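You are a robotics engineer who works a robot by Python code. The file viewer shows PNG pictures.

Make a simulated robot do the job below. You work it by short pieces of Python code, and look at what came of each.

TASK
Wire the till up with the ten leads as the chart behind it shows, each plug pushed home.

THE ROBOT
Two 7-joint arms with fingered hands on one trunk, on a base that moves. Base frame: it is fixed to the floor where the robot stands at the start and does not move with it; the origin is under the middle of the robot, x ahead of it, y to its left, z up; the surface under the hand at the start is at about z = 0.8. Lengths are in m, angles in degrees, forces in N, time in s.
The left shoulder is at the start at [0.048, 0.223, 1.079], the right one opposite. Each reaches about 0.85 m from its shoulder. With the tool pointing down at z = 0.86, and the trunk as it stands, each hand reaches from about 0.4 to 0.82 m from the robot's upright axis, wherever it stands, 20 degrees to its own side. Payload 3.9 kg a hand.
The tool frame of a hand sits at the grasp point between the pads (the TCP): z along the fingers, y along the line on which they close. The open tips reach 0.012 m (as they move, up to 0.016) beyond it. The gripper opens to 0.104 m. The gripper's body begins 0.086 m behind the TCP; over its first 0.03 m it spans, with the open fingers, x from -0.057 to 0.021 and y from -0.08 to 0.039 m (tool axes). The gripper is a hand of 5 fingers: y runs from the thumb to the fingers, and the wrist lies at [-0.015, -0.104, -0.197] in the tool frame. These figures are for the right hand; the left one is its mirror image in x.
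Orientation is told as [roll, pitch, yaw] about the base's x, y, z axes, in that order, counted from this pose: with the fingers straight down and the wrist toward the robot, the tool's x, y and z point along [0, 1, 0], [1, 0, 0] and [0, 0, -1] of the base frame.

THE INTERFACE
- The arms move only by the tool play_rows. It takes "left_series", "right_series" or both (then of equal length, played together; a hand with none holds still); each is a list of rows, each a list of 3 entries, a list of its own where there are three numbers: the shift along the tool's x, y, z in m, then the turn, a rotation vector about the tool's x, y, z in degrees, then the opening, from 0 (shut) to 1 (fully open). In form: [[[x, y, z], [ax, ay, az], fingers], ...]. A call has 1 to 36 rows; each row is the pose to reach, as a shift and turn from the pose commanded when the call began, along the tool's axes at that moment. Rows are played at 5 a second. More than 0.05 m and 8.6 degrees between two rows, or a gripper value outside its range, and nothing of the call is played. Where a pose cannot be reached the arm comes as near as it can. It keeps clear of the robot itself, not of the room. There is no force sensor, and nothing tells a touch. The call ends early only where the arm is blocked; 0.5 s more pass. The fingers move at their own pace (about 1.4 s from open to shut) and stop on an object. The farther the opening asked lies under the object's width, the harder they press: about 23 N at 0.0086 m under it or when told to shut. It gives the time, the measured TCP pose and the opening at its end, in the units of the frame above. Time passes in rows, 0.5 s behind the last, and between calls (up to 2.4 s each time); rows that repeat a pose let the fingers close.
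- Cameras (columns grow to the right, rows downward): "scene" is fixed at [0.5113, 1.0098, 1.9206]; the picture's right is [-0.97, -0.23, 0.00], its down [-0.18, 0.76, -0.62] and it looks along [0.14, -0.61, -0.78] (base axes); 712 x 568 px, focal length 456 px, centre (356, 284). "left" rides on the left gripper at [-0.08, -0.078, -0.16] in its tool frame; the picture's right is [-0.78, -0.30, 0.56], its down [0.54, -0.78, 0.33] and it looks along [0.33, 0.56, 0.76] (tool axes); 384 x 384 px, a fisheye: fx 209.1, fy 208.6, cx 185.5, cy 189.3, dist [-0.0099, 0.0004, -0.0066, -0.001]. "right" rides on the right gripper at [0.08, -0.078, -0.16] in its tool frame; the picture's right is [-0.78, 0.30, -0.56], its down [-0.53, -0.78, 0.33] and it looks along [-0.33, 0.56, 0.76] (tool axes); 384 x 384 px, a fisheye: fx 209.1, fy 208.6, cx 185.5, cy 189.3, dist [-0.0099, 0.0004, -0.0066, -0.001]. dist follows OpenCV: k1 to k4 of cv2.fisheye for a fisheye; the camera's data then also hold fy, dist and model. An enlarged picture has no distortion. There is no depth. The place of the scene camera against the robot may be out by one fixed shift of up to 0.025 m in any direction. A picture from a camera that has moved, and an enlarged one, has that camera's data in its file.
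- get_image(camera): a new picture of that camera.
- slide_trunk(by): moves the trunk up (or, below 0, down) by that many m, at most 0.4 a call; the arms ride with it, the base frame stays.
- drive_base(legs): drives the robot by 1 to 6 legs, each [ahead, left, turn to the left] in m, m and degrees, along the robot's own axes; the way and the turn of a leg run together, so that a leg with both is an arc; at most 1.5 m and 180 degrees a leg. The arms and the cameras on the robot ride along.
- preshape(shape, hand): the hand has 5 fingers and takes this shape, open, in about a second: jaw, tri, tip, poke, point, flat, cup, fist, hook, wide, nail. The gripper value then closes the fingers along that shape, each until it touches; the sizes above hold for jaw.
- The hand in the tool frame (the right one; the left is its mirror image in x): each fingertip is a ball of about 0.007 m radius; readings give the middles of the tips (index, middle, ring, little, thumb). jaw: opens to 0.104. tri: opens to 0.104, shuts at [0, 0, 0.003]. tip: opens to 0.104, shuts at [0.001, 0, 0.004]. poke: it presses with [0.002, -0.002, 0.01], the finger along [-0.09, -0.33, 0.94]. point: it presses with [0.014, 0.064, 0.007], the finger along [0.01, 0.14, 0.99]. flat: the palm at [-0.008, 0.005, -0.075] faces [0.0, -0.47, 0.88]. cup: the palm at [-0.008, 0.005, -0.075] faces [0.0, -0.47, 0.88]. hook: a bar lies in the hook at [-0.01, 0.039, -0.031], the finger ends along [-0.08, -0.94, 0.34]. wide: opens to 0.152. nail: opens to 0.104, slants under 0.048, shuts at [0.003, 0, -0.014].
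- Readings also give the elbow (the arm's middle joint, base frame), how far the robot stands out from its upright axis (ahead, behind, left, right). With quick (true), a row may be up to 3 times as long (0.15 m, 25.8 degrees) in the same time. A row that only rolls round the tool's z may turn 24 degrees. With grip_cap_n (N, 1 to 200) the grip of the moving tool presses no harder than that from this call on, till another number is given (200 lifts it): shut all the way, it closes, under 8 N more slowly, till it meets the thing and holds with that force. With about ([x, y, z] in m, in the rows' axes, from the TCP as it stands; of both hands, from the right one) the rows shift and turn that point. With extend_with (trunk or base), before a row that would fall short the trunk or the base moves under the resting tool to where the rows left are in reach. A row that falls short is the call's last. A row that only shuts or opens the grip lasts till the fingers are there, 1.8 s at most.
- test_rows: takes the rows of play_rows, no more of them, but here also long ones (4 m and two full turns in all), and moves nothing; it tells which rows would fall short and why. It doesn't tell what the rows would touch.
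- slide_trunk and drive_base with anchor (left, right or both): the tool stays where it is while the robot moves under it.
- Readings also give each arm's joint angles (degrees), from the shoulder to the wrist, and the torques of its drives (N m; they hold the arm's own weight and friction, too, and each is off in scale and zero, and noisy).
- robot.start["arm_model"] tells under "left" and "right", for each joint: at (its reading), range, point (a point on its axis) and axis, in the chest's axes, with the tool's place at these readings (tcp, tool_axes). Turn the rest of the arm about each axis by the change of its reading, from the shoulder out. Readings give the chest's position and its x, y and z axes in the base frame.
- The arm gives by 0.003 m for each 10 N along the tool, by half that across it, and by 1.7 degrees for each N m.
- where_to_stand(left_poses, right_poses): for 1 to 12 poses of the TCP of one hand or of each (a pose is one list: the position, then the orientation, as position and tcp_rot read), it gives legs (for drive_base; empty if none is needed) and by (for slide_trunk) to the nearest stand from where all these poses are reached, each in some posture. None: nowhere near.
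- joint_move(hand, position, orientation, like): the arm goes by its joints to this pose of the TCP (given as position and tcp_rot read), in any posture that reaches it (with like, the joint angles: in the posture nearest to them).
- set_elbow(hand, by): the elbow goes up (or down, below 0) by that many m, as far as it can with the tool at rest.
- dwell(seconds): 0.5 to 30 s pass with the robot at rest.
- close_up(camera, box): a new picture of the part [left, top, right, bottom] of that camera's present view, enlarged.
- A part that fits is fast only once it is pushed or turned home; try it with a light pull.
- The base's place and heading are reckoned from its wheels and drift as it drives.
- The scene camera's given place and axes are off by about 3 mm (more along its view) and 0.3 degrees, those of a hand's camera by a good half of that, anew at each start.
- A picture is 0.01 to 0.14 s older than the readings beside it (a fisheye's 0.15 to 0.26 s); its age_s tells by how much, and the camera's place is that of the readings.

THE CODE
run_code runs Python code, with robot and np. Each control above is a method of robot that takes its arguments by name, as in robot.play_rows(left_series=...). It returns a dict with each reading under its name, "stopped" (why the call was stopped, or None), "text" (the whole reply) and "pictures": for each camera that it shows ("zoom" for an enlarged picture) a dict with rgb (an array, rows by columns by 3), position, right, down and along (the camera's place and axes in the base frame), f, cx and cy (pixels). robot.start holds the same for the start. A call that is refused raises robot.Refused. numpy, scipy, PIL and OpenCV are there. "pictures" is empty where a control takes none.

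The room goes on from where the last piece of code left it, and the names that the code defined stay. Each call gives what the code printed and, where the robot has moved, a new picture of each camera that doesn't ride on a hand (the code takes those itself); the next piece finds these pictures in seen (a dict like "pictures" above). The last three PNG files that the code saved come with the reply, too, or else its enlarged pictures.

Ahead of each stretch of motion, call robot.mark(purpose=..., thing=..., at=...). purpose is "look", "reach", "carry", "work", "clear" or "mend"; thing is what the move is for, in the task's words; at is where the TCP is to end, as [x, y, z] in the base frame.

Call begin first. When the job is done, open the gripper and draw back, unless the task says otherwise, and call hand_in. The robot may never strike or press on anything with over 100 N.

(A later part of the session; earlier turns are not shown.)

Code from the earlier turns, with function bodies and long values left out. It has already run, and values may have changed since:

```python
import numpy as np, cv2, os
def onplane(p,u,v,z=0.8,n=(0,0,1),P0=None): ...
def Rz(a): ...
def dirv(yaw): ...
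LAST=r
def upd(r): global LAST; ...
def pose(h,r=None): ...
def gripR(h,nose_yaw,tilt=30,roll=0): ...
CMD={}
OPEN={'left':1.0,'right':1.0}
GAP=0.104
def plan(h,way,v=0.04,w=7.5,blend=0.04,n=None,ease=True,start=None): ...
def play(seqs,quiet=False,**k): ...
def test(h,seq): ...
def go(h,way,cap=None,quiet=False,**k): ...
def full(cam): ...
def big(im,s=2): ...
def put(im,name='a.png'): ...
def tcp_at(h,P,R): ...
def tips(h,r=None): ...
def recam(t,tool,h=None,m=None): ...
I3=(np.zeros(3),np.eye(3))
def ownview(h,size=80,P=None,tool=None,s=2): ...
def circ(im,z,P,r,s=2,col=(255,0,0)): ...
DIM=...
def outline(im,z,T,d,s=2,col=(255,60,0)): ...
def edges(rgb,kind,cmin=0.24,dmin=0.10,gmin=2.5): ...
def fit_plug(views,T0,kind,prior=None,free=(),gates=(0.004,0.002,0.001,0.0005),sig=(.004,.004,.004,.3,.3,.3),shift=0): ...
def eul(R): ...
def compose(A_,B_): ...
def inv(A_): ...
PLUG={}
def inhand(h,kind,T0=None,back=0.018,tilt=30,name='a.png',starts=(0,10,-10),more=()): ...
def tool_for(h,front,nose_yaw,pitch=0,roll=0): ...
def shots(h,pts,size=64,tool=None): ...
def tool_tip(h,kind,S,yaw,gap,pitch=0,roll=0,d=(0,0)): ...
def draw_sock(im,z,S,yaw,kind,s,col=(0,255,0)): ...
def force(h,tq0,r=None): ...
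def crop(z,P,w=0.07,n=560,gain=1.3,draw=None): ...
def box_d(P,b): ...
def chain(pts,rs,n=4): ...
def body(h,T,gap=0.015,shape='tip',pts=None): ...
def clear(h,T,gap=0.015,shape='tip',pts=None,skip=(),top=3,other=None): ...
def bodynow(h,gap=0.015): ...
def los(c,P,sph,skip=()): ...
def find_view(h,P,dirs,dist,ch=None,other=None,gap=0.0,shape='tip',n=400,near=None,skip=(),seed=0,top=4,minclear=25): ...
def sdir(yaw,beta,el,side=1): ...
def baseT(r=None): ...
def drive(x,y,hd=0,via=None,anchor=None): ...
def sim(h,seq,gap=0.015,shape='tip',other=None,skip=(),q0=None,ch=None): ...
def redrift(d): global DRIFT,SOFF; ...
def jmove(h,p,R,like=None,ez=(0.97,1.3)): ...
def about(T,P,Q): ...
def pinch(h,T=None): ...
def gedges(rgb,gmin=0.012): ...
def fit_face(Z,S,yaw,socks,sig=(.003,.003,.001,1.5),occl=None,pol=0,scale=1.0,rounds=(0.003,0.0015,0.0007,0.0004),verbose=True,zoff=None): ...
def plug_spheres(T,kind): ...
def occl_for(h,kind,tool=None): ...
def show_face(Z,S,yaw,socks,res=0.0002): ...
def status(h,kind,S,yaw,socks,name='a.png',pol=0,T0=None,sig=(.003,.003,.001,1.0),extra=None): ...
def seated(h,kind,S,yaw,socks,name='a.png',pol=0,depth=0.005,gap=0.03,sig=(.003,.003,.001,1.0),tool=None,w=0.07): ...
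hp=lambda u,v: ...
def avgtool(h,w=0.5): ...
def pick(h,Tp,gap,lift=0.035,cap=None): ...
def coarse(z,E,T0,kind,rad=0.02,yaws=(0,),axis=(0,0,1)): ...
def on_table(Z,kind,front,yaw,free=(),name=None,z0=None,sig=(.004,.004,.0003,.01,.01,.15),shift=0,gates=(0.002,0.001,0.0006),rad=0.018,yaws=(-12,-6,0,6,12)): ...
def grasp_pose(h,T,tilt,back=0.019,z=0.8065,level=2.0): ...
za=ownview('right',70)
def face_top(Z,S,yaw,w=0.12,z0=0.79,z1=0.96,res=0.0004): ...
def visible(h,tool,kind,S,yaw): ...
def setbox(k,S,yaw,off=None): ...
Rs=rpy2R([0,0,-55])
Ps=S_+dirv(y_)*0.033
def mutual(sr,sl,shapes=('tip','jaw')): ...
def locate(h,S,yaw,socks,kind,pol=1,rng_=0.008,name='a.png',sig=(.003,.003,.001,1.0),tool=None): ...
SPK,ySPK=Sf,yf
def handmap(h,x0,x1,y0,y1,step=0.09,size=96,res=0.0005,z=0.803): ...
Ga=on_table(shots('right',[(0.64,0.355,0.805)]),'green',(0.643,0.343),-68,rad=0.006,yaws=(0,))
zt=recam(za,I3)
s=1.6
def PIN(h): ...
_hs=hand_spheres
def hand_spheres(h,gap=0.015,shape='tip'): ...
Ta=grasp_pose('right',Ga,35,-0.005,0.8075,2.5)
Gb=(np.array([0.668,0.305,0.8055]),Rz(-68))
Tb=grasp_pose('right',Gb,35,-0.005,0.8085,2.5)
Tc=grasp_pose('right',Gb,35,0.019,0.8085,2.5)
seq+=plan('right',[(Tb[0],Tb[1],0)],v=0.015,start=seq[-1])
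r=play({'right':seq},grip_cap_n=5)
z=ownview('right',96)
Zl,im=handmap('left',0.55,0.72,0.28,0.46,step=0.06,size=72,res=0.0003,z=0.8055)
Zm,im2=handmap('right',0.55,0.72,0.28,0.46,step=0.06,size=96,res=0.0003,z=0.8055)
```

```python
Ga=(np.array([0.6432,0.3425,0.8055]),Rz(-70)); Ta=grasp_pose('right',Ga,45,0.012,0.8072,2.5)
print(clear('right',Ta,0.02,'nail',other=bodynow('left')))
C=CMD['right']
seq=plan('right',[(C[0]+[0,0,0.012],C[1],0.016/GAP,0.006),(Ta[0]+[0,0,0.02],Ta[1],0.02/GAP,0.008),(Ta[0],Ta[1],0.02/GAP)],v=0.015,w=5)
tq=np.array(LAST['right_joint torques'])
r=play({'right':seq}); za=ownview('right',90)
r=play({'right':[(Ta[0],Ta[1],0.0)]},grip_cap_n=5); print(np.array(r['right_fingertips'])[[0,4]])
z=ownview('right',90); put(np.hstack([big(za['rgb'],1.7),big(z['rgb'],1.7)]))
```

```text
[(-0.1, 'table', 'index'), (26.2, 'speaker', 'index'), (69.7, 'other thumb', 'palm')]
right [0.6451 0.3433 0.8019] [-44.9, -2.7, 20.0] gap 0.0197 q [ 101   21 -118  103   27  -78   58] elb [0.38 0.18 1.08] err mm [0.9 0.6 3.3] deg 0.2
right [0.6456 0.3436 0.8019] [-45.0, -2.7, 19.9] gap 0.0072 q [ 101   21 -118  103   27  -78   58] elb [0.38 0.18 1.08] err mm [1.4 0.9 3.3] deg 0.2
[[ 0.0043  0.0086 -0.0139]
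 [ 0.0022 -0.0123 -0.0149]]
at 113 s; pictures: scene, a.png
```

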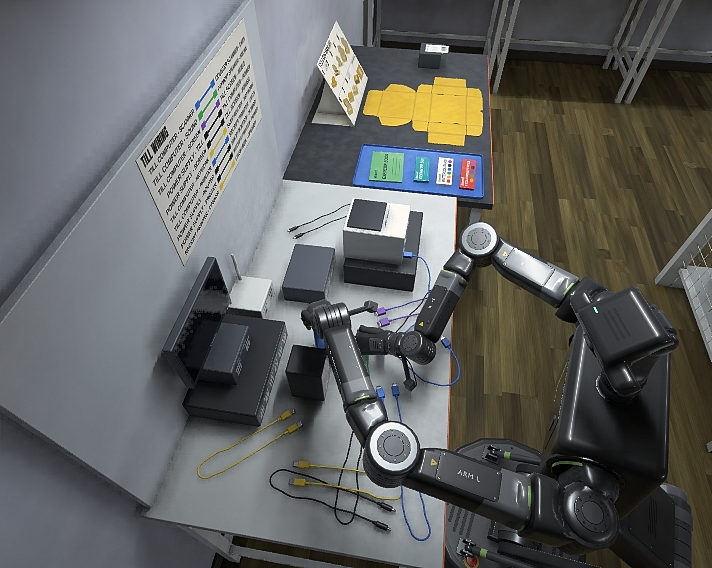

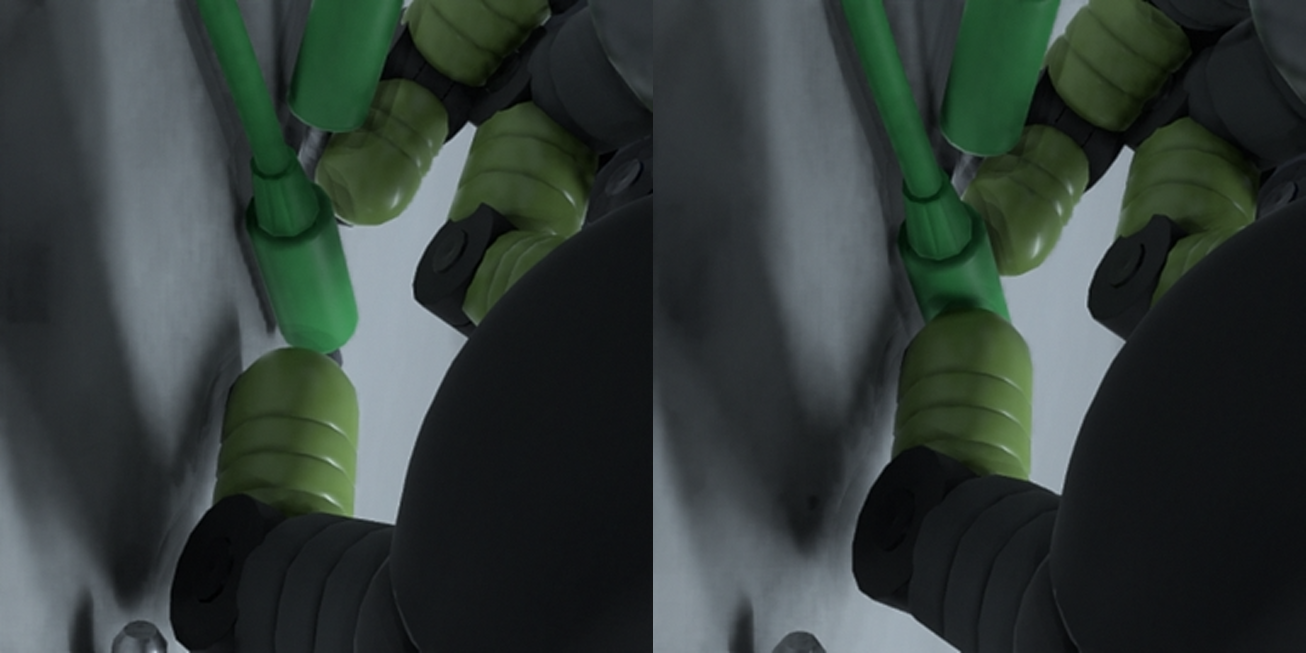

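```python
robot.mark(purpose='carry',thing='green lead plug',at=[0.68,0.377,0.815])
r=go('right',[(Ta[0]+[0,0,0.03],Ta[1],0)],v=0.008); print(np.array(r['right_fingertips'])[[0,4]])
T=inhand('right','green',tilt=45,back=0.012,name='a.png')
```

```text
right [0.6443 0.3443 0.8295] [-45.0, -2.5, 20.1] gap 0.0055 q [ 104   22 -117  105   30  -79   56] elb [0.38 0.18 1.1 ] err mm [0.1 1.6 0.9] deg 0.1
[[ 0.0043  0.0086 -0.0139]
 [ 0.0022 -0.0123 -0.0149]]
pinch in plug frame mm [-12.3   0.2   5.1] plug in base [0.6421 0.3415 0.8329] rpy [  2.6  -7.4 -70.8] (235, 0.07, array([], dtype=float64))
at 115 s; pictures: scene, a.png
```

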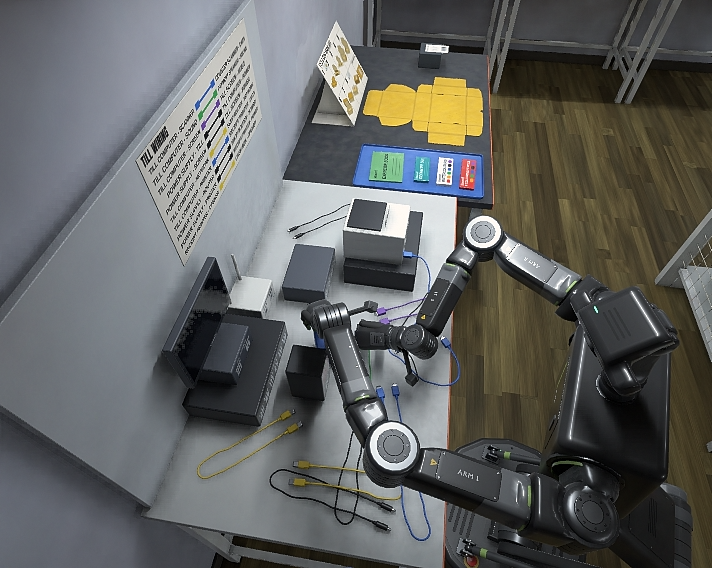

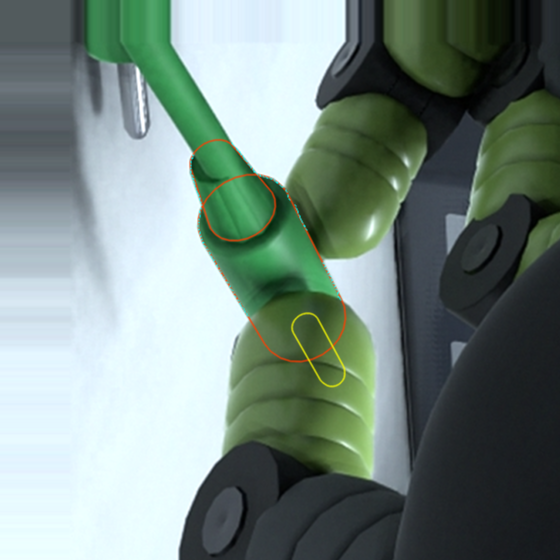

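```python
robot.mark(purpose='mend',thing='green lead plug',at=[0.668,0.31,0.80])
Tb=tool_for('right',[0.672,0.30,0.8075],-62,pitch=-5,roll=2.5)
print(clear('right',Tb,0.02,'nail',other=bodynow('left')))
seq=plan('right',[(Tb[0]+[0,0,0.014],Tb[1],0,0.008),(Tb[0],Tb[1],0)],v=0.02,w=5); seq+=[(Tb[0],Tb[1],0.021/GAP)]
Gb=(np.array([0.672,0.30,0.8055]),Rz(-63)); Tc=grasp_pose('right',Gb,36,0.019,0.816,2.5)
seq+=plan('right',[(Tc[0],Tc[1],0.021/GAP)],v=0.01,w=5,start=seq[-1])
r=play({'right':seq})
```

```text
[(5.0, 'table', 'index'), (22.7, 'speaker', 'index'), (69.4, 'other index', 'palm')]
right [0.669  0.3078 0.8066] [-36.4, -2.7, 27.2] gap 0.0206 q [ 103   31 -117  101   31  -57   49] elb [0.35 0.13 1.1 ] err mm [-0.2 -0.1  1. ] deg 0.5
at 118 s; pictures: scene
```

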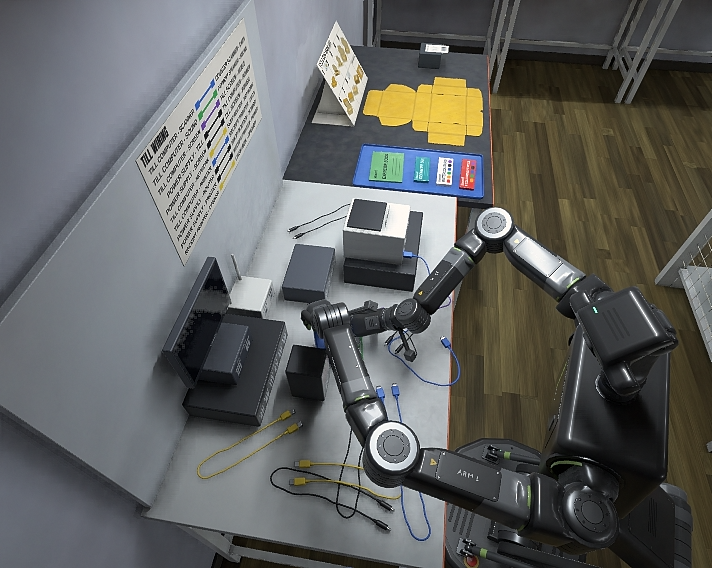

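```python
Zn=shots('right',[Gb[0]-0.015*Gb[1][:,0]],80)
Gc=on_table(Zn,'green',Gb[0],-63,name='a.png'); print(tips('right')[[0,4]])
```

```text
green front [0.6655 0.3132 0.8061] rpy [  0.   -0.8 -74.1] (382, 0.12, array([], dtype=float64)) {}
[[0.6795 0.3252 0.8174]
 [0.6463 0.3088 0.8155]]
at 118 s; pictures: a.png
```

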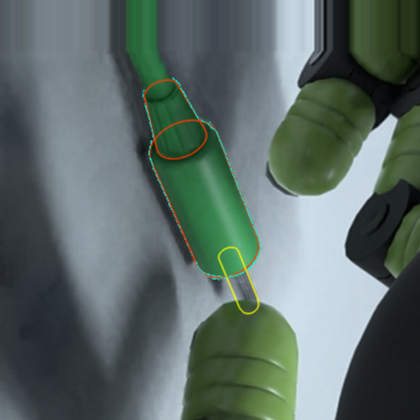

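```python
z=ownview('right',150,P=Gc[0]-0.04*Gc[1][:,0]); Ta=grasp_pose('right',Gc,36,0.019,0.806,1.0); im=big(z['rgb'],2)
for s_ in body('right',Ta,0.021,'nail')[0][[0,3,12,15]]: circ(im,z,s_[:3],s_[3],2)
put(im)
```

```text
at 118 s; pictures: a.png
```

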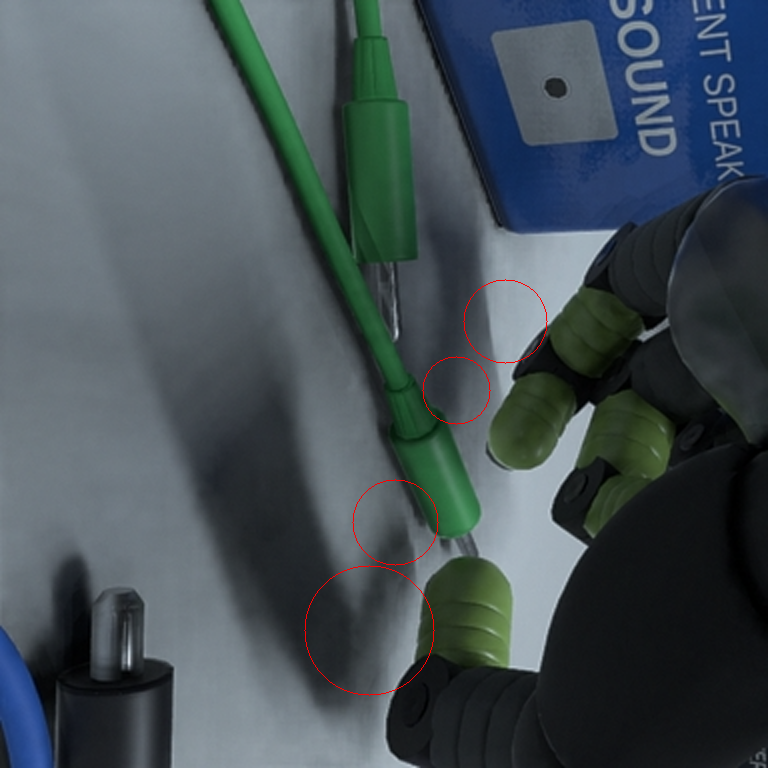

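```python
print(clear('right',Ta,0.02,'nail',other=bodynow('left')))
seq=plan('right',[(Ta[0]+[0,0,0.009],Ta[1],0.021/GAP,0.005),(Ta[0],Ta[1],0.021/GAP)],v=0.01,w=5)
r=play({'right':seq+[(Ta[0],Ta[1],0.0)]},grip_cap_n=5); print(np.array(r['right_fingertips'])[[0,4]])
za=ownview('right',70)
robot.mark(purpose='carry',thing='green lead plug',at=[0.68,0.377,0.815])
r=go('right',[(Ta[0]+[0,0,0.03],Ta[1],0)],v=0.008); print(np.array(r['right_fingertips'])[[0,4]])
T=inhand('right','green',tilt=36,back=0.019,name='a.png'); put(big(za['rgb'],1.5),'b.png')
```

```text
[(-1.8, 'table', 'index'), (15.7, 'speaker', 'index'), (63.0, 'other index', 'ring')]
right [0.665  0.3238 0.7984] [-36.0, -1.3, 15.9] gap 0.0114 q [ 101   24 -116   96   35  -68   55] elb [0.37 0.17 1.09] err mm [1.  2.4 2.8] deg 0.3
[[ 0.0035  0.0112 -0.0142]
 [ 0.0018 -0.0126 -0.015 ]]
right [0.6652 0.3227 0.8265] [-35.9, -1.1, 16.1] gap 0.0058 q [ 104   25 -114   98   38  -70   53] elb [0.37 0.16 1.11] err mm [1.2 1.3 0.9] deg 0.2
[[ 0.0028  0.009  -0.0124]
 [ 0.0029 -0.0125 -0.0152]]
pinch in plug frame mm [-18.8   0.1   2.3] plug in base [0.6633 0.3125 0.8339] rpy [  1.2  -3.6 -77.6] (266, 0.06, array([], dtype=float64))
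at 122 s; pictures: scene, a.png, b.png
```

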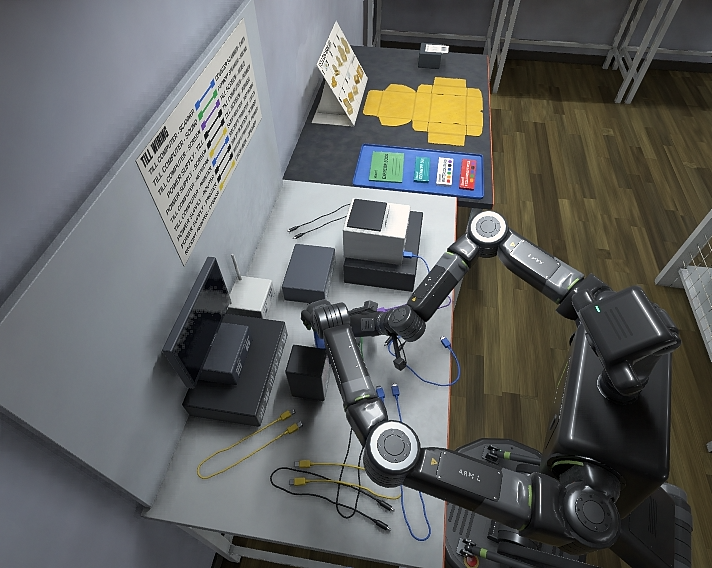

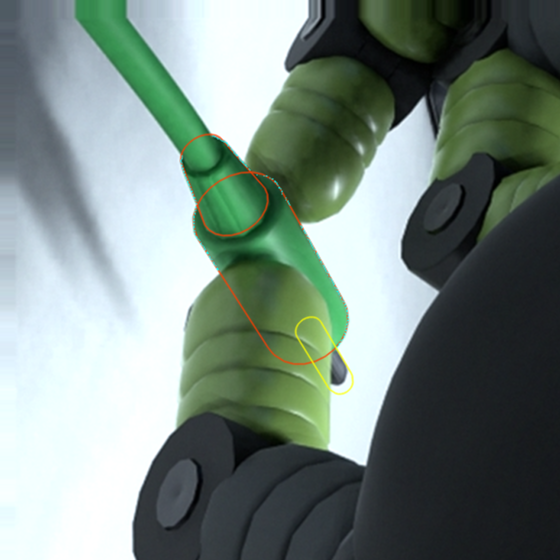

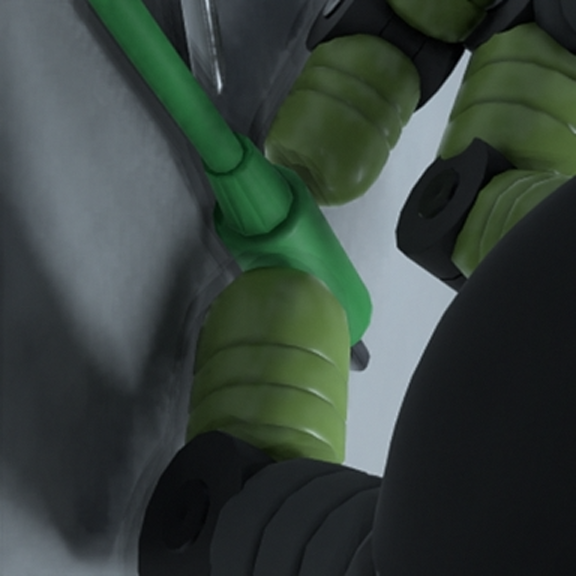

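```python
S_,y_=SPK.copy(),ySPK; setbox('speaker',S_,y_)
Tv=tool_tip('right','green',S_,y_,0.006,pitch=-2,roll=1)
wr=[(CMD['right'][0]+[-0.015,0.01,0.02],gripR('right',-50,36),0),(Tv[0]-dirv(y_)*0.025+[0,0,0.012],gripR('right',15,35),0,0.015),(Tv[0],Tv[1],0)]
sr=plan('right',wr); sl=plan('left',[(Ps+[0,0,-0.012],Rs,0.016/GAP)],n=len(sr)-3)
sim('right',sr,0.008,'nail',other=bodynow('left'))
print(clear('right',tool_tip('right','green',S_,y_,-0.007,pitch=-2,roll=1),0.008,'nail'))
tql=np.array(LAST['left_joint torques'])
r=play({'right':sr,'left':sl}); print(force('left',tql))
```

```text
right rows 16 clear (10.8, 'speaker', 'little', 15) margin 3 ikerr 0.0001 q [ 110.   19. -139.   62.    6.   54.   29.]
[(-2.2, 'speaker', 'little'), (17.4, 'table', 'index'), (63.5, 'scanner', 'little')]
right [0.6769 0.3804 0.8169] [-34.3, -0.6, 119.0] gap 0.0001 q [ 107   21 -133   62   -2   54   33] elb [0.38 0.18 1.12] err mm [-0.7  1.3  2.7] deg 0.4
left [0.7359 0.404  0.9015] [0.0, -0.1, -54.8] gap 0.0151 q [100  10 -92  57  90 -54   5] elb [0.51 0.75 1.1 ] err mm [-1.3 -0.4 11.5] deg 0.2
[  0.4  -1.4 -17.5]
at 127 s; pictures: scene
```

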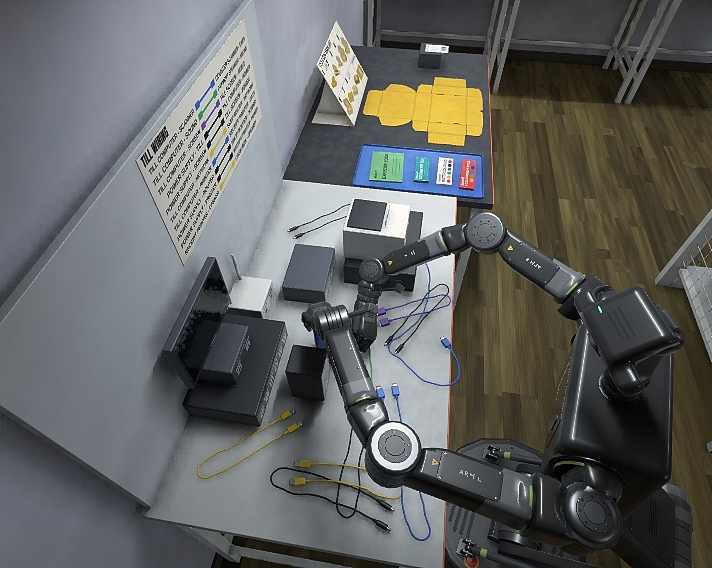

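```python
def occl_for(h,kind,tool=None):
    tool=tool or CMD[h]; S,N=body(h,tool,2*DIM[kind]['w']-0.003,LAST[h+'_shape']); return np.r_[S[(N!='cam')&(N!='wrist')],plug_spheres(compose(tool,PLUG[h]),kind)]
def status(h,kind,S,yaw,socks,name='a.png',pol=1,T0=None,sig=(.002,.002,.0007,0.5),tool=None,w=0.06):
    tool=tool or CMD[h]; r_=-dirv(yaw+90); Z=shots(h,[S+r_*o for o,k in socks],tool=tool)
    zo=ownview(h,64,tool=tool,P=compose(tool,PLUG[h])[0]-dirv(yaw)*0.012); mid=(tool[0]+np.array(LAST[h+'_fingertips'])[[0,4]]@tool[1].T).mean(0); W=T0 or compose(tool,PLUG[h])
    def prior(T):
        m=T[1].T@(mid-T[0]); return np.array([m[1]/0.0005,(T[1][:,2]@tool[1][:,1])/(0.001 if DIM[kind]['round'] else 0.08)])
    T,d,V,q=fit_plug([(zo,edges(zo['rgb'],kind))],W,kind,prior=prior,sig=(.003,.002,.002,.1,.15,.15),gates=(0.003,0.0015,0.0008,0.0005))
    PLUG[h]=compose(inv(tool),T)
    Sf,yf=fit_face(Z,S,yaw,socks,occl=occl_for(h,kind,tool),pol=pol,sig=sig,verbose=True)
    tip=T[0]+T[1][:,0]*d['Ln']; e=Rz(yf).T@(tip-Sf)
    print('plug rpy',eul(T[1]),'pinch',(T[1].T@(mid-T[0])*1000).round(1),q[:2],'tip in socket frame mm (in,left,up)',(e*1000).round(1))
    c=T[0]-0.006*T[1][:,0]; g=min(2.2,150/max(zo['rgb'].mean(),1))
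    put(np.hstack([crop(zo,c,w,gain=g),crop(zo,c,w,gain=g,draw=lambda im,s:(outline(im,zo,T,d,s),draw_sock(im,zo,Sf,yf,kind,s)))]),name)
    return T,Sf,yf,e
T,Sf,yf,e=status('right','green',S_,y_,[(0,'green')])
zl=shots('left',[S_-dirv(y_)*0.01],tool=pose('left'))[0]
put(crop(zl,S_-dirv(y_)*0.01,0.06,600,draw=lambda im,s:(outline(im,zl,T,DIM['green'],s),draw_sock(im,zl,Sf,yf,'green',s))),'b.png')
```

```text
face [0.7062 0.388  0.8231] yaw 25.4 moved mm [ 1.5 -1.1  0. ] n 12 rms 0.04
plug rpy [ 1.1 -2.7 24.9] pinch [-22.7   0.1   3.7] (35, 0.77) tip in socket frame mm (in,left,up) [-4.3  1.3 -0.6]
at 127 s; pictures: a.png, b.png
```

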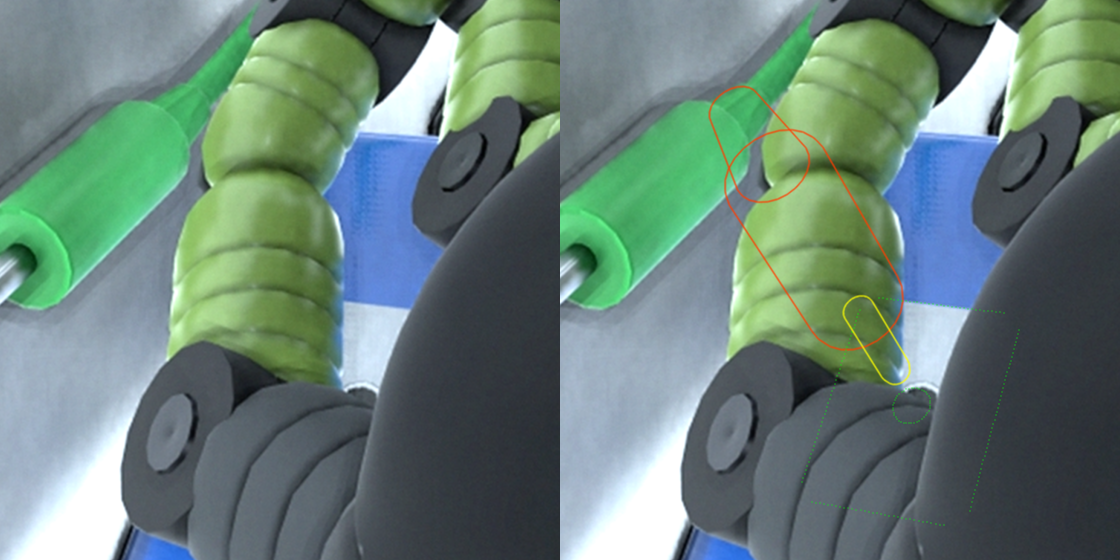

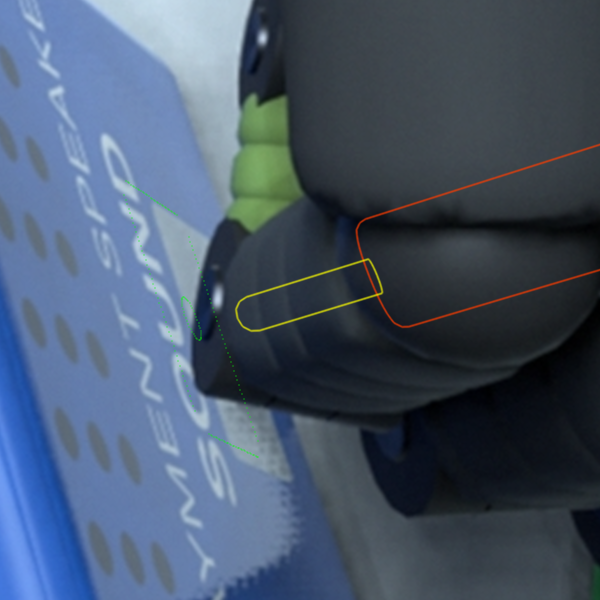

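```python
put(np.hstack([big(full('left')['rgb'],1.8),big(full('right')['rgb'],1.8)]))
Zl,im=handmap('left',0.45,0.75,0.25,0.7,step=0.08,size=90,res=0.0005,z=0.804); put(im,'b.png')
print(np.array(LAST['right_fingertips']))
```

```text
[[ 0.0045  0.0036 -0.0139]
 [-0.0087 -0.0028 -0.0572]
 [-0.0257 -0.0051 -0.0639]
 [-0.0369 -0.0059 -0.0692]
 [ 0.0032 -0.007  -0.016 ]]
at 127 s; pictures: a.png, b.png
```

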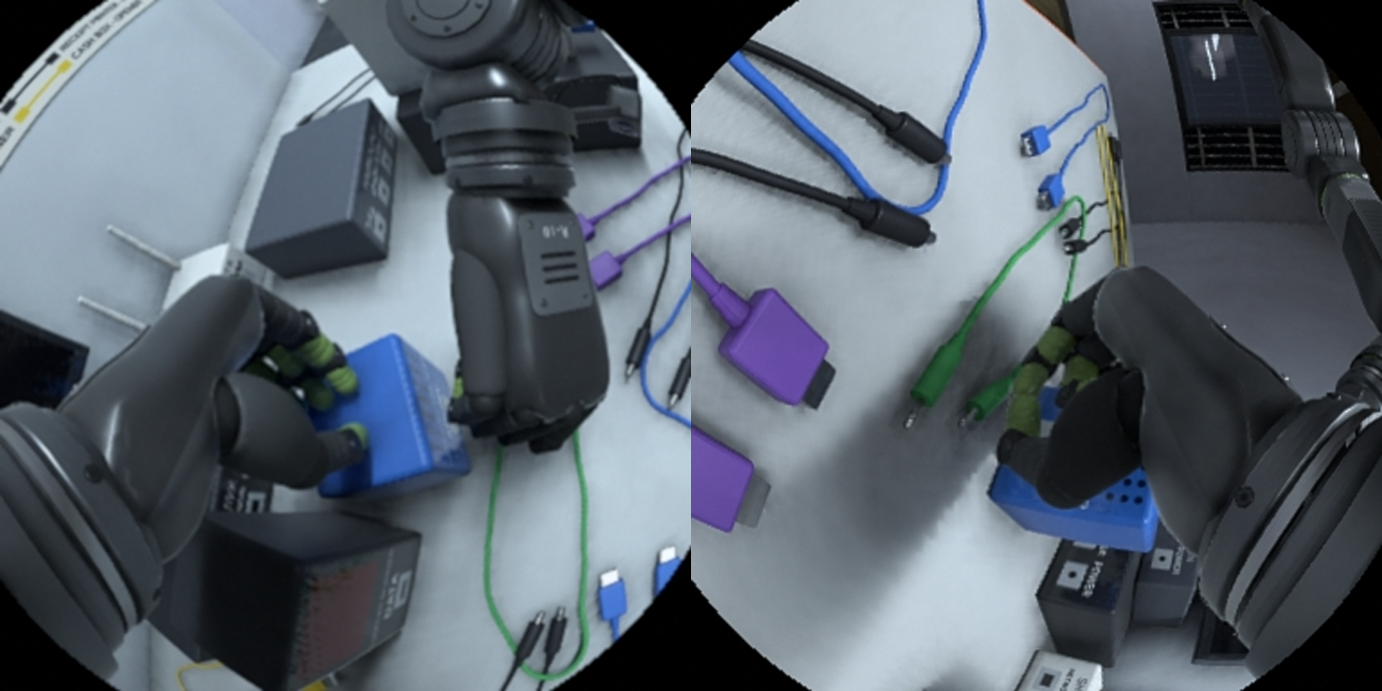

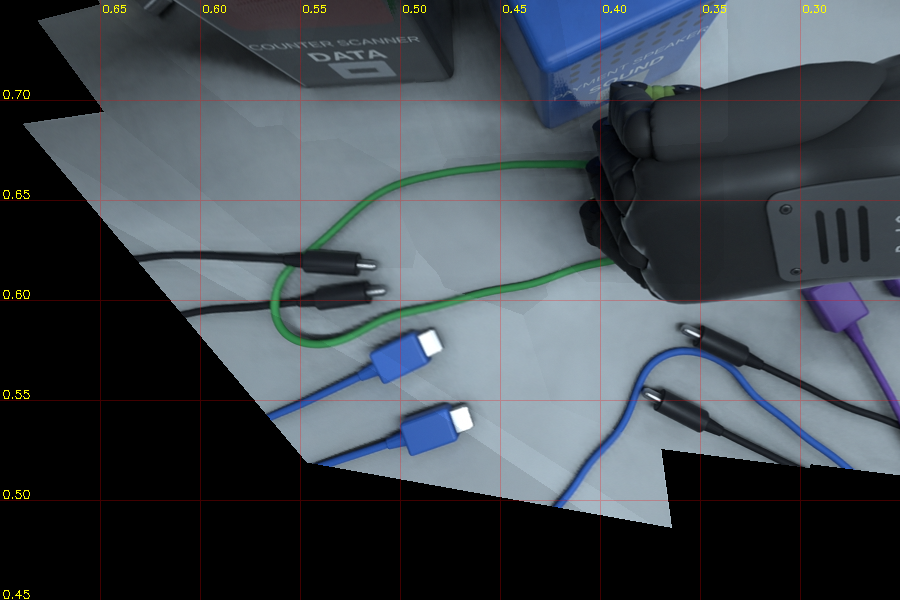

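```python
robot.mark(purpose='mend',thing='green lead plug',at=[0.645,0.335,0.80])
Zn=shots('right',[(0.64,0.345,0.805),(0.665,0.37,0.805)],90)
Ga=on_table(Zn[:1],'green',(0.645,0.33),-66,rad=0.012,name='a.png')
Ta=grasp_pose('right',Ga,36,0.019,0.83,1.0)
C=CMD['right']
seq=plan('right',[(C[0]-dirv(y_)*0.02+[0,0,0.025],gripR('right',10,36),0.021/GAP,0.015),(Ta[0]+[0,0,0.012],gripR('right',-45,36),0.021/GAP,0.015),(Ta[0],Ta[1],0.021/GAP)])
sim('right',seq,None,'nail',other=bodynow('left')); print(test('right',seq))
r=play({'right':seq})
```

```text
green front [0.6446 0.3247 0.8055] rpy [  0.    0.7 -67.9] (480, 0.18, array([], dtype=float64)) {}
right rows 15 clear (13.2, 'speaker', 'little', 0) margin 3 ikerr 0.0002 q [ 119.   16. -137.  104.   41.  -55.   70.]
every row is in reach
right fingertips at the last pose, as now bent (base frame): [[0.64, 0.345, 0.829], [0.628, 0.357, 0.871], [0.63, 0.347, 0.887], [0.631, 0.34, 0.898], [0.631, 0.341, 0.831]]
right [0.642  0.3337 0.82  ] [-36.0, -1.1, 22.6] gap 0.0204 q [ 113   22 -128  105   38  -61   62] elb [0.37 0.17 1.15] err mm [-0.2  0.9  0.4] deg 0.5
at 130 s; pictures: scene, a.png
```

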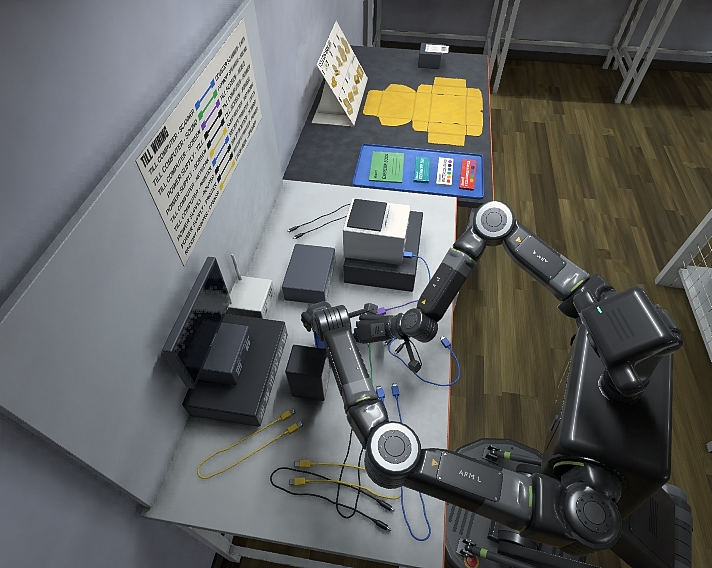

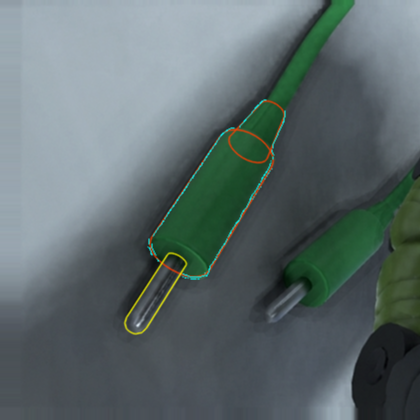

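```python
Gc=on_table(shots('right',[Ga[0]-0.015*Ga[1][:,0]],80),'green',Ga[0],eul(Ga[1])[2],rad=0.008)
def preview(h,Ta,gap,P,size=150):
    z=ownview(h,size,P=P); im=np.clip(big(z['rgb'],1.8)*1.3,0,255).astype(np.uint8); S,N=body(h,Ta,gap,LAST[h+'_shape'])
    for n in ('index','thumb'):
        for s_ in S[N==n][[0,3]]: circ(im,z,s_[:3],s_[3],1.8)
    return im
Ta=grasp_pose('right',Gc,36,0.019,0.806,1.0); put(preview('right',Ta,0.021,Gc[0]-0.03*Gc[1][:,0]))
G1=on_table(shots('right',[(0.665,0.375,0.805)],80),'green',(0.668,0.36),-88,rad=0.012)
```

```text
green front [0.6425 0.3275 0.8058] rpy [  0.   -0.9 -69.4] (349, 0.12, array([], dtype=float64)) {}
green front [0.6668 0.3593 0.8056] rpy [  0.   -0.3 -93.4] (395, 0.13, array([], dtype=float64)) {}
at 130 s; pictures: a.png
```

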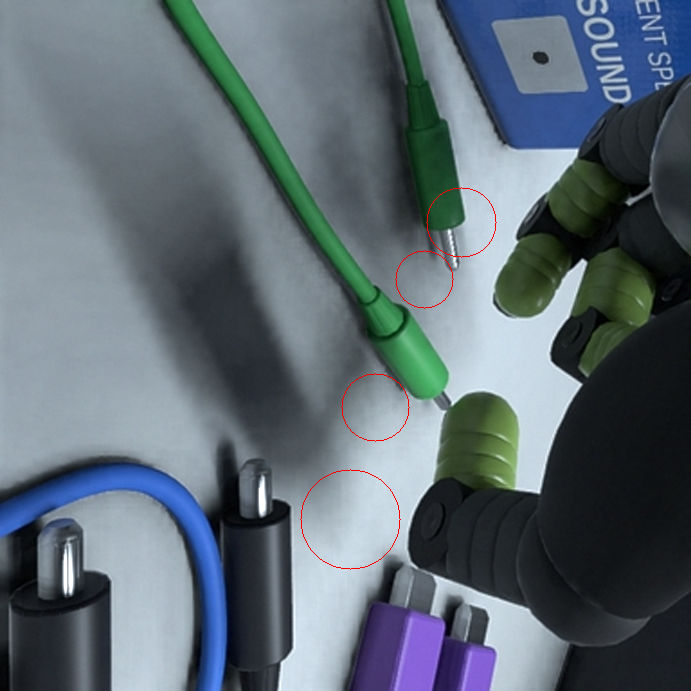

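```python
Ta=grasp_pose('right',Gc,36,0.018,0.806,1.0)
seq=plan('right',[(Ta[0],Ta[1],0.0195/GAP)],v=0.01,w=5)
r=play({'right':seq+[(Ta[0],Ta[1],0.0)]},grip_cap_n=5); print(np.array(r['right_fingertips'])[[0,4]])
robot.mark(purpose='carry',thing='green lead plug',at=[0.68,0.377,0.815])
r=go('right',[(Ta[0]+[0,0,0.008],Ta[1],0)],v=0.008); print(np.array(r['right_fingertips'])[[0,4]])
za=ownview('right',70)
r=go('right',[(Ta[0]+[-0.005,0,0.04],Ta[1],0)],v=0.012,cap=18); print(np.array(r['right_fingertips'])[[0,4]])
T=inhand('right','green',tilt=36,back=0.018,name='a.png'); put(big(za['rgb'],1.5),'b.png')
```

```text
right [0.6418 0.3345 0.7987] [-36.2, -1.2, 20.6] gap 0.0078 q [ 107   23 -124  103   35  -65   62] elb [0.38 0.17 1.13] err mm [ 1.2 -0.1  3.1] deg 0.3
[[ 0.0051  0.0103 -0.0138]
 [ 0.0026 -0.0141 -0.0159]]
right [0.641  0.333  0.8043] [-36.2, -1.0, 20.7] gap 0.0072 q [ 108   23 -124  103   36  -65   61] elb [0.37 0.16 1.13] err mm [ 0.4 -1.6  0.7] deg 0.2
[[ 0.0051  0.0103 -0.0138]
 [ 0.0026 -0.0141 -0.0159]]
right [0.6354 0.3347 0.8371] [-36.2, -1.0, 20.7] gap 0.0067 q [ 112   24 -122  106   39  -67   58] elb [0.37 0.16 1.15] err mm [-0.2  0.1  1.5] deg 0.2
[[ 0.0046  0.0088 -0.0141]
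 [ 0.0033 -0.011  -0.0152]]
pinch in plug frame mm [-19.6   0.2   2.5] plug in base [0.6362 0.3264 0.8443] rpy [  1.2  -5.  -72. ] (253, 0.05, array([], dtype=float64))
at 137 s; pictures: scene, a.png, b.png
```

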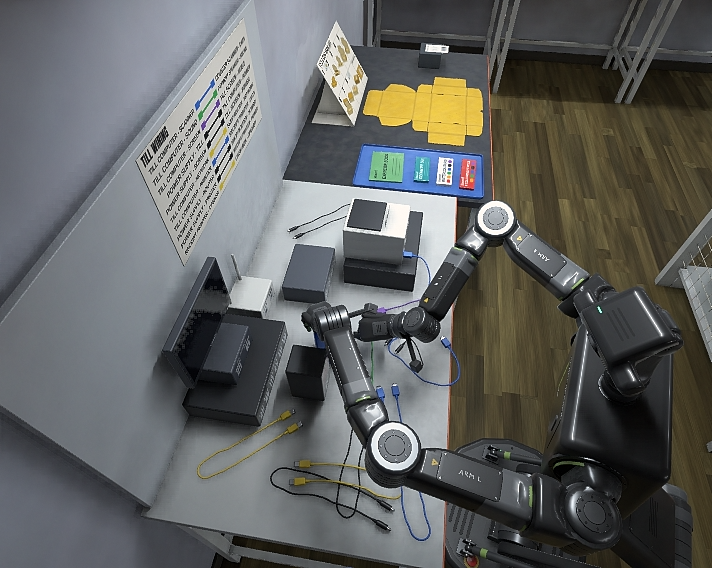

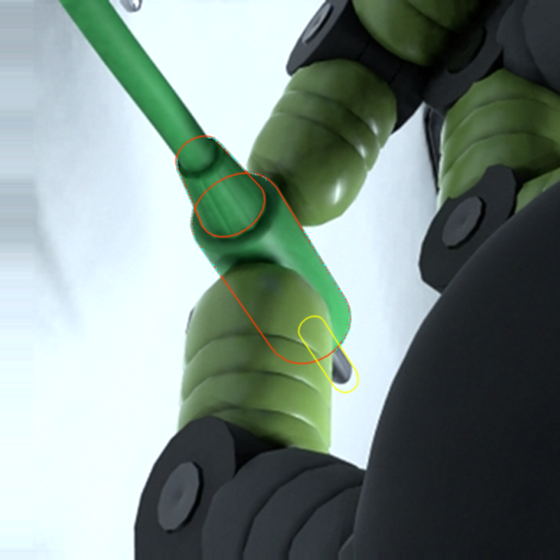

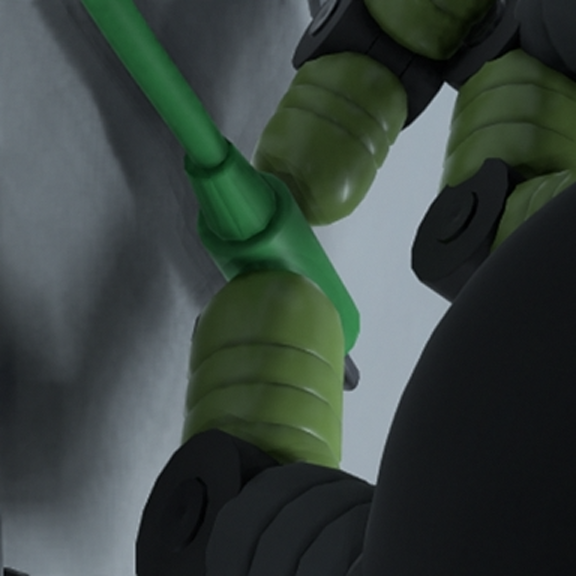

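```python
T1=tool_for('right',[0.655,0.345,0.855],-35,pitch=-4,roll=1)
seq=plan('right',[(T1[0],T1[1],0)],w=5); sim('right',seq,0.008,'nail',other=bodynow('left'))
r=play({'right':seq}); print(np.array(r['right_fingertips'])[[0,4]])
T=inhand('right','green',T0=PLUG['right'],starts=(0,),name='a.png')
put(np.hstack([big(full('left')['rgb'],1.5),big(full('right')['rgb'],1.5)]),'b.png')
```

```text
right rows 10 clear (35.6, 'speaker', 'ring', 9) margin 18 ikerr 0.0002 q [ 118.   33. -129.  105.   40.  -27.   30.]
right [0.6496 0.3526 0.8481] [-35.1, -0.9, 57.6] gap 0.0064 q [ 116   34 -128  106   41  -28   28] elb [0.33 0.12 1.16] err mm [0.2 1.3 1.7] deg 0.1
[[ 0.0027  0.0105 -0.0135]
 [ 0.0009 -0.0116 -0.0149]]
pinch in plug frame mm [-18.3   0.4   3.8] plug in base [0.656  0.3449 0.8562] rpy [  1.3  -9.4 -35.1] (299, 0.11, array([], dtype=float64))
at 140 s; pictures: scene, a.png, b.png
```

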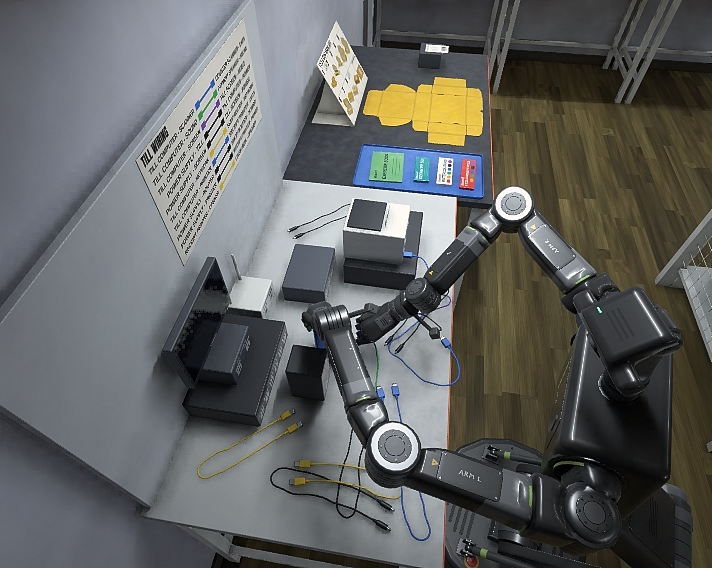

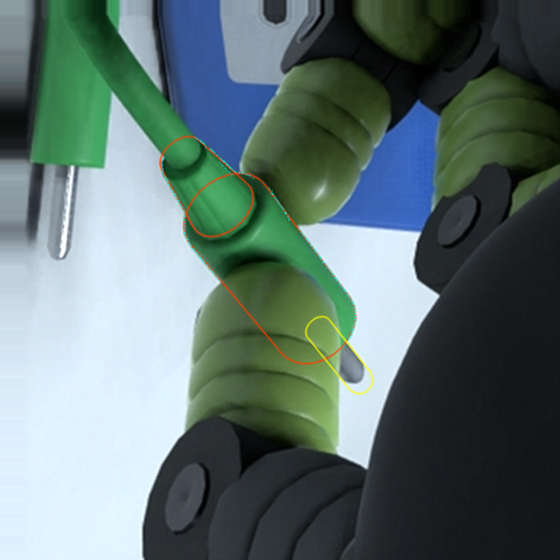

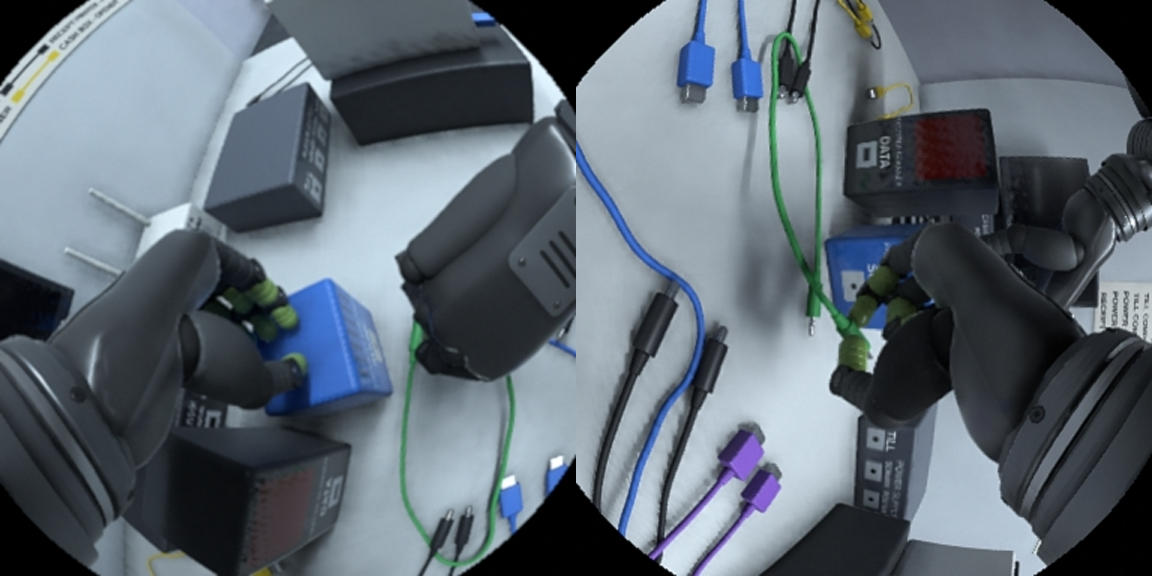

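```python
T=inhand('right','green',T0=PLUG['right'],starts=(0,),name='a.png')
print(robot.test_rows(right_series=[[[0,0,0],[0,0,0],0.0]])['text'])
```

```text
pinch in plug frame mm [-17.9   0.3   3.9] plug in base [0.6553 0.3445 0.8569] rpy [  1.9 -12.1 -37.6] (319, 0.11, array([], dtype=float64))
every row is in reach
right fingertips at the last pose, as now bent (base frame): [[0.645, 0.365, 0.857], [0.625, 0.363, 0.901], [0.632, 0.357, 0.915], [0.637, 0.352, 0.926], [0.635, 0.347, 0.86]]
at 140 s; pictures: scene, a.png
```

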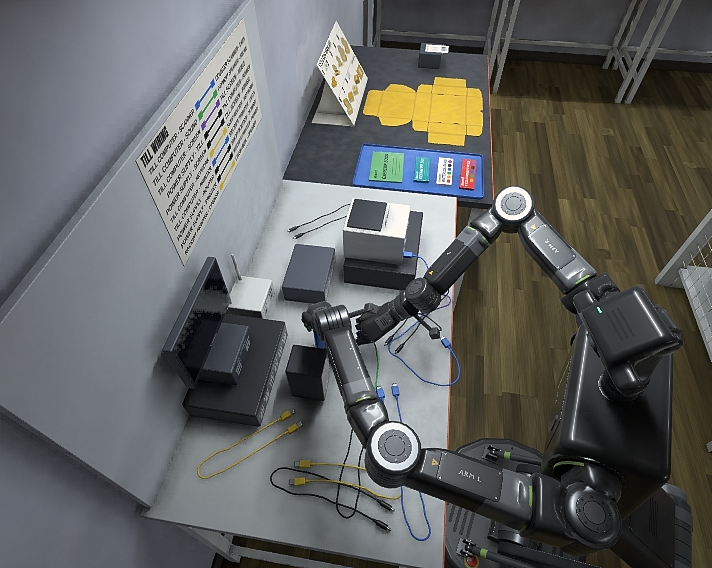

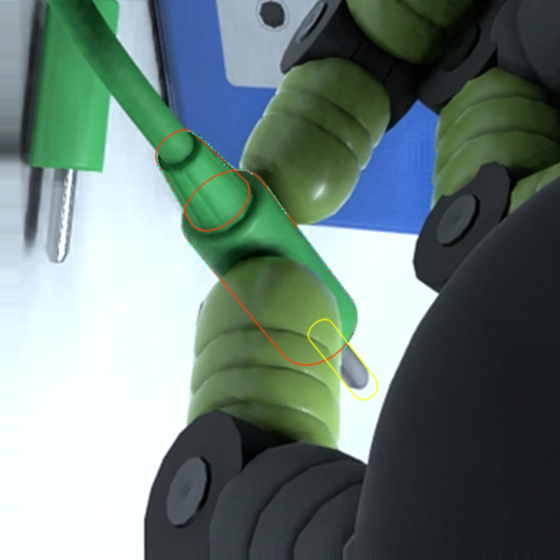

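```python
robot.mark(purpose='mend',thing='green lead plug',at=[0.63,0.32,0.80])
Rg=gripR('right',-45,36,1); Pg=np.array([0.635,0.325,0.8015])
seq=plan('right',[(tcp_at('right',Pg+[0,0,0.015],Rg),Rg,0,0.008),(tcp_at('right',Pg,Rg),Rg,0)],v=0.015,w=5)
tq=np.array(LAST['right_joint torques'])
r=play({'right':seq}); print(np.array(r['right_fingertips'])[[0,4]],force('right',tq))
C=CMD['right']; r=play({'right':[(C[0],C[1],0.0)]*2},grip_cap_n=200); print(np.array(r['right_fingertips'])[[0,4]],force('right',tq))
T=inhand('right','green',tilt=36,back=0.018,name='a.png')
```

```text
right [0.645  0.3186 0.8007] [-36.7, -1.3, 45.1] gap 0.0055 q [ 105   37 -122  106   27  -42   40] elb [0.33 0.11 1.11] err mm [1.9 0.6 9.6] deg 0.8
[[ 0.0084  0.0078 -0.0141]
 [ 0.0009 -0.0116 -0.0149]] [ -6.    0.9 -13.3]
right [0.6433 0.3207 0.799 ] [-36.5, -1.1, 45.2] gap 0.0049 q [ 105   37 -122  106   27  -41   39] elb [0.33 0.11 1.11] err mm [0.2 2.7 7.9] deg 0.5
[[ 0.0039  0.0084 -0.0137]
 [-0.0015 -0.0124 -0.0147]] [-3.9 -1.8 -8.3]
pinch in plug frame mm [-19.5   0.4   3.9] plug in base [0.6487 0.3089 0.7993] rpy [  1.   -3.9 -44.8] (198, 0.17, array([], dtype=float64))
at 143 s; pictures: scene, a.png
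```

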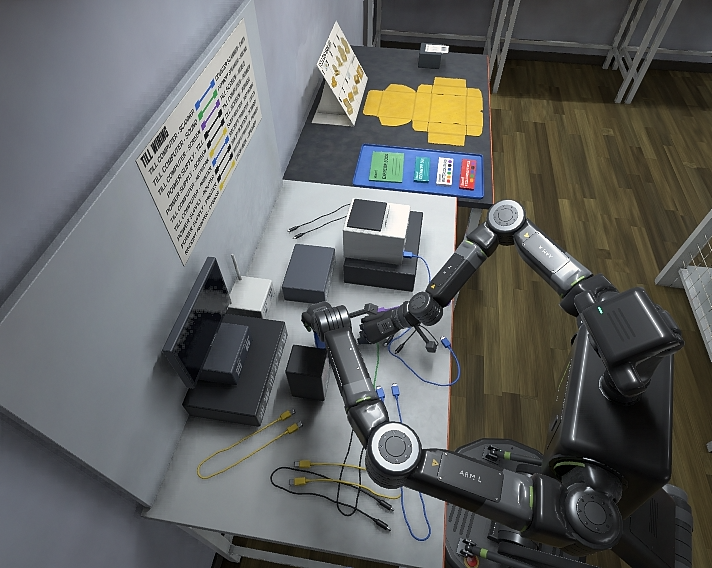

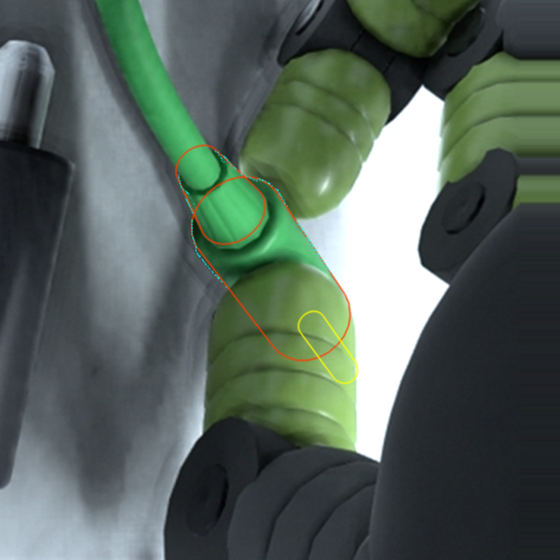

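```python
C=CMD['right']; Rg=gripR('right',-58,38,1)
seq=[(C[0]+[0,0,0.006],C[1],0.0),(C[0]+[0,0,0.007],C[1],0.024/GAP),(C[0]+[0,0,0.007],C[1],0.024/GAP)]
seq+=plan('right',[(C[0]+[-0.005,0.005,0.04],C[1],0.03/GAP,0.02),(np.array([0.62,0.335,0.865]),Rg,0.06/GAP)],v=0.025,start=seq[-1])
r=play({'right':seq})
print(clear('right',CMD['right'],0.104,'tip',other=bodynow('left')))
r=upd(robot.preshape(shape='tip',hand='right')); OPEN['right']=1.0
```

```text
right [0.62   0.3351 0.866 ] [-38.1, -0.9, 32.1] gap 0.059 q [ 113   33 -118  114   37  -62   47] elb [0.33 0.12 1.14] err mm [0.  0.1 1. ] deg 0.2
[(30.4, 'speaker', 'index'), (54.6, 'table', 'thumb'), (61.5, 'other thumb', 'index')]
at 147 s; pictures: scene
```

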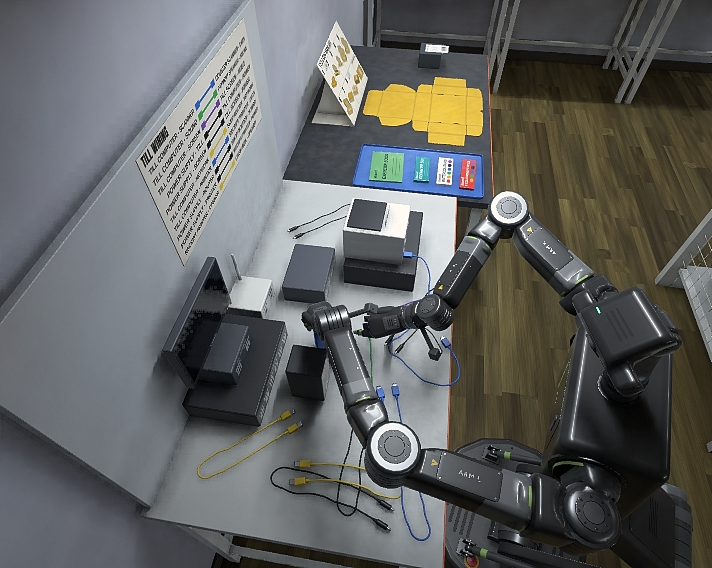

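```python
Zm,im=handmap('right',0.53,0.72,0.27,0.62,step=0.07,size=80,res=0.0004,z=0.8055); put(im,'b.png')
Gc=on_table(shots('right',[(0.635,0.33,0.805)],80),'green',(0.64,0.315),-60,rad=0.02,name='a.png')
```

```text
green front [0.639  0.312  0.8056] rpy [ -0.   -0.5 -72.8] (280, 0.12, array([], dtype=float64)) {}
at 158 s; pictures: b.png, a.png
```

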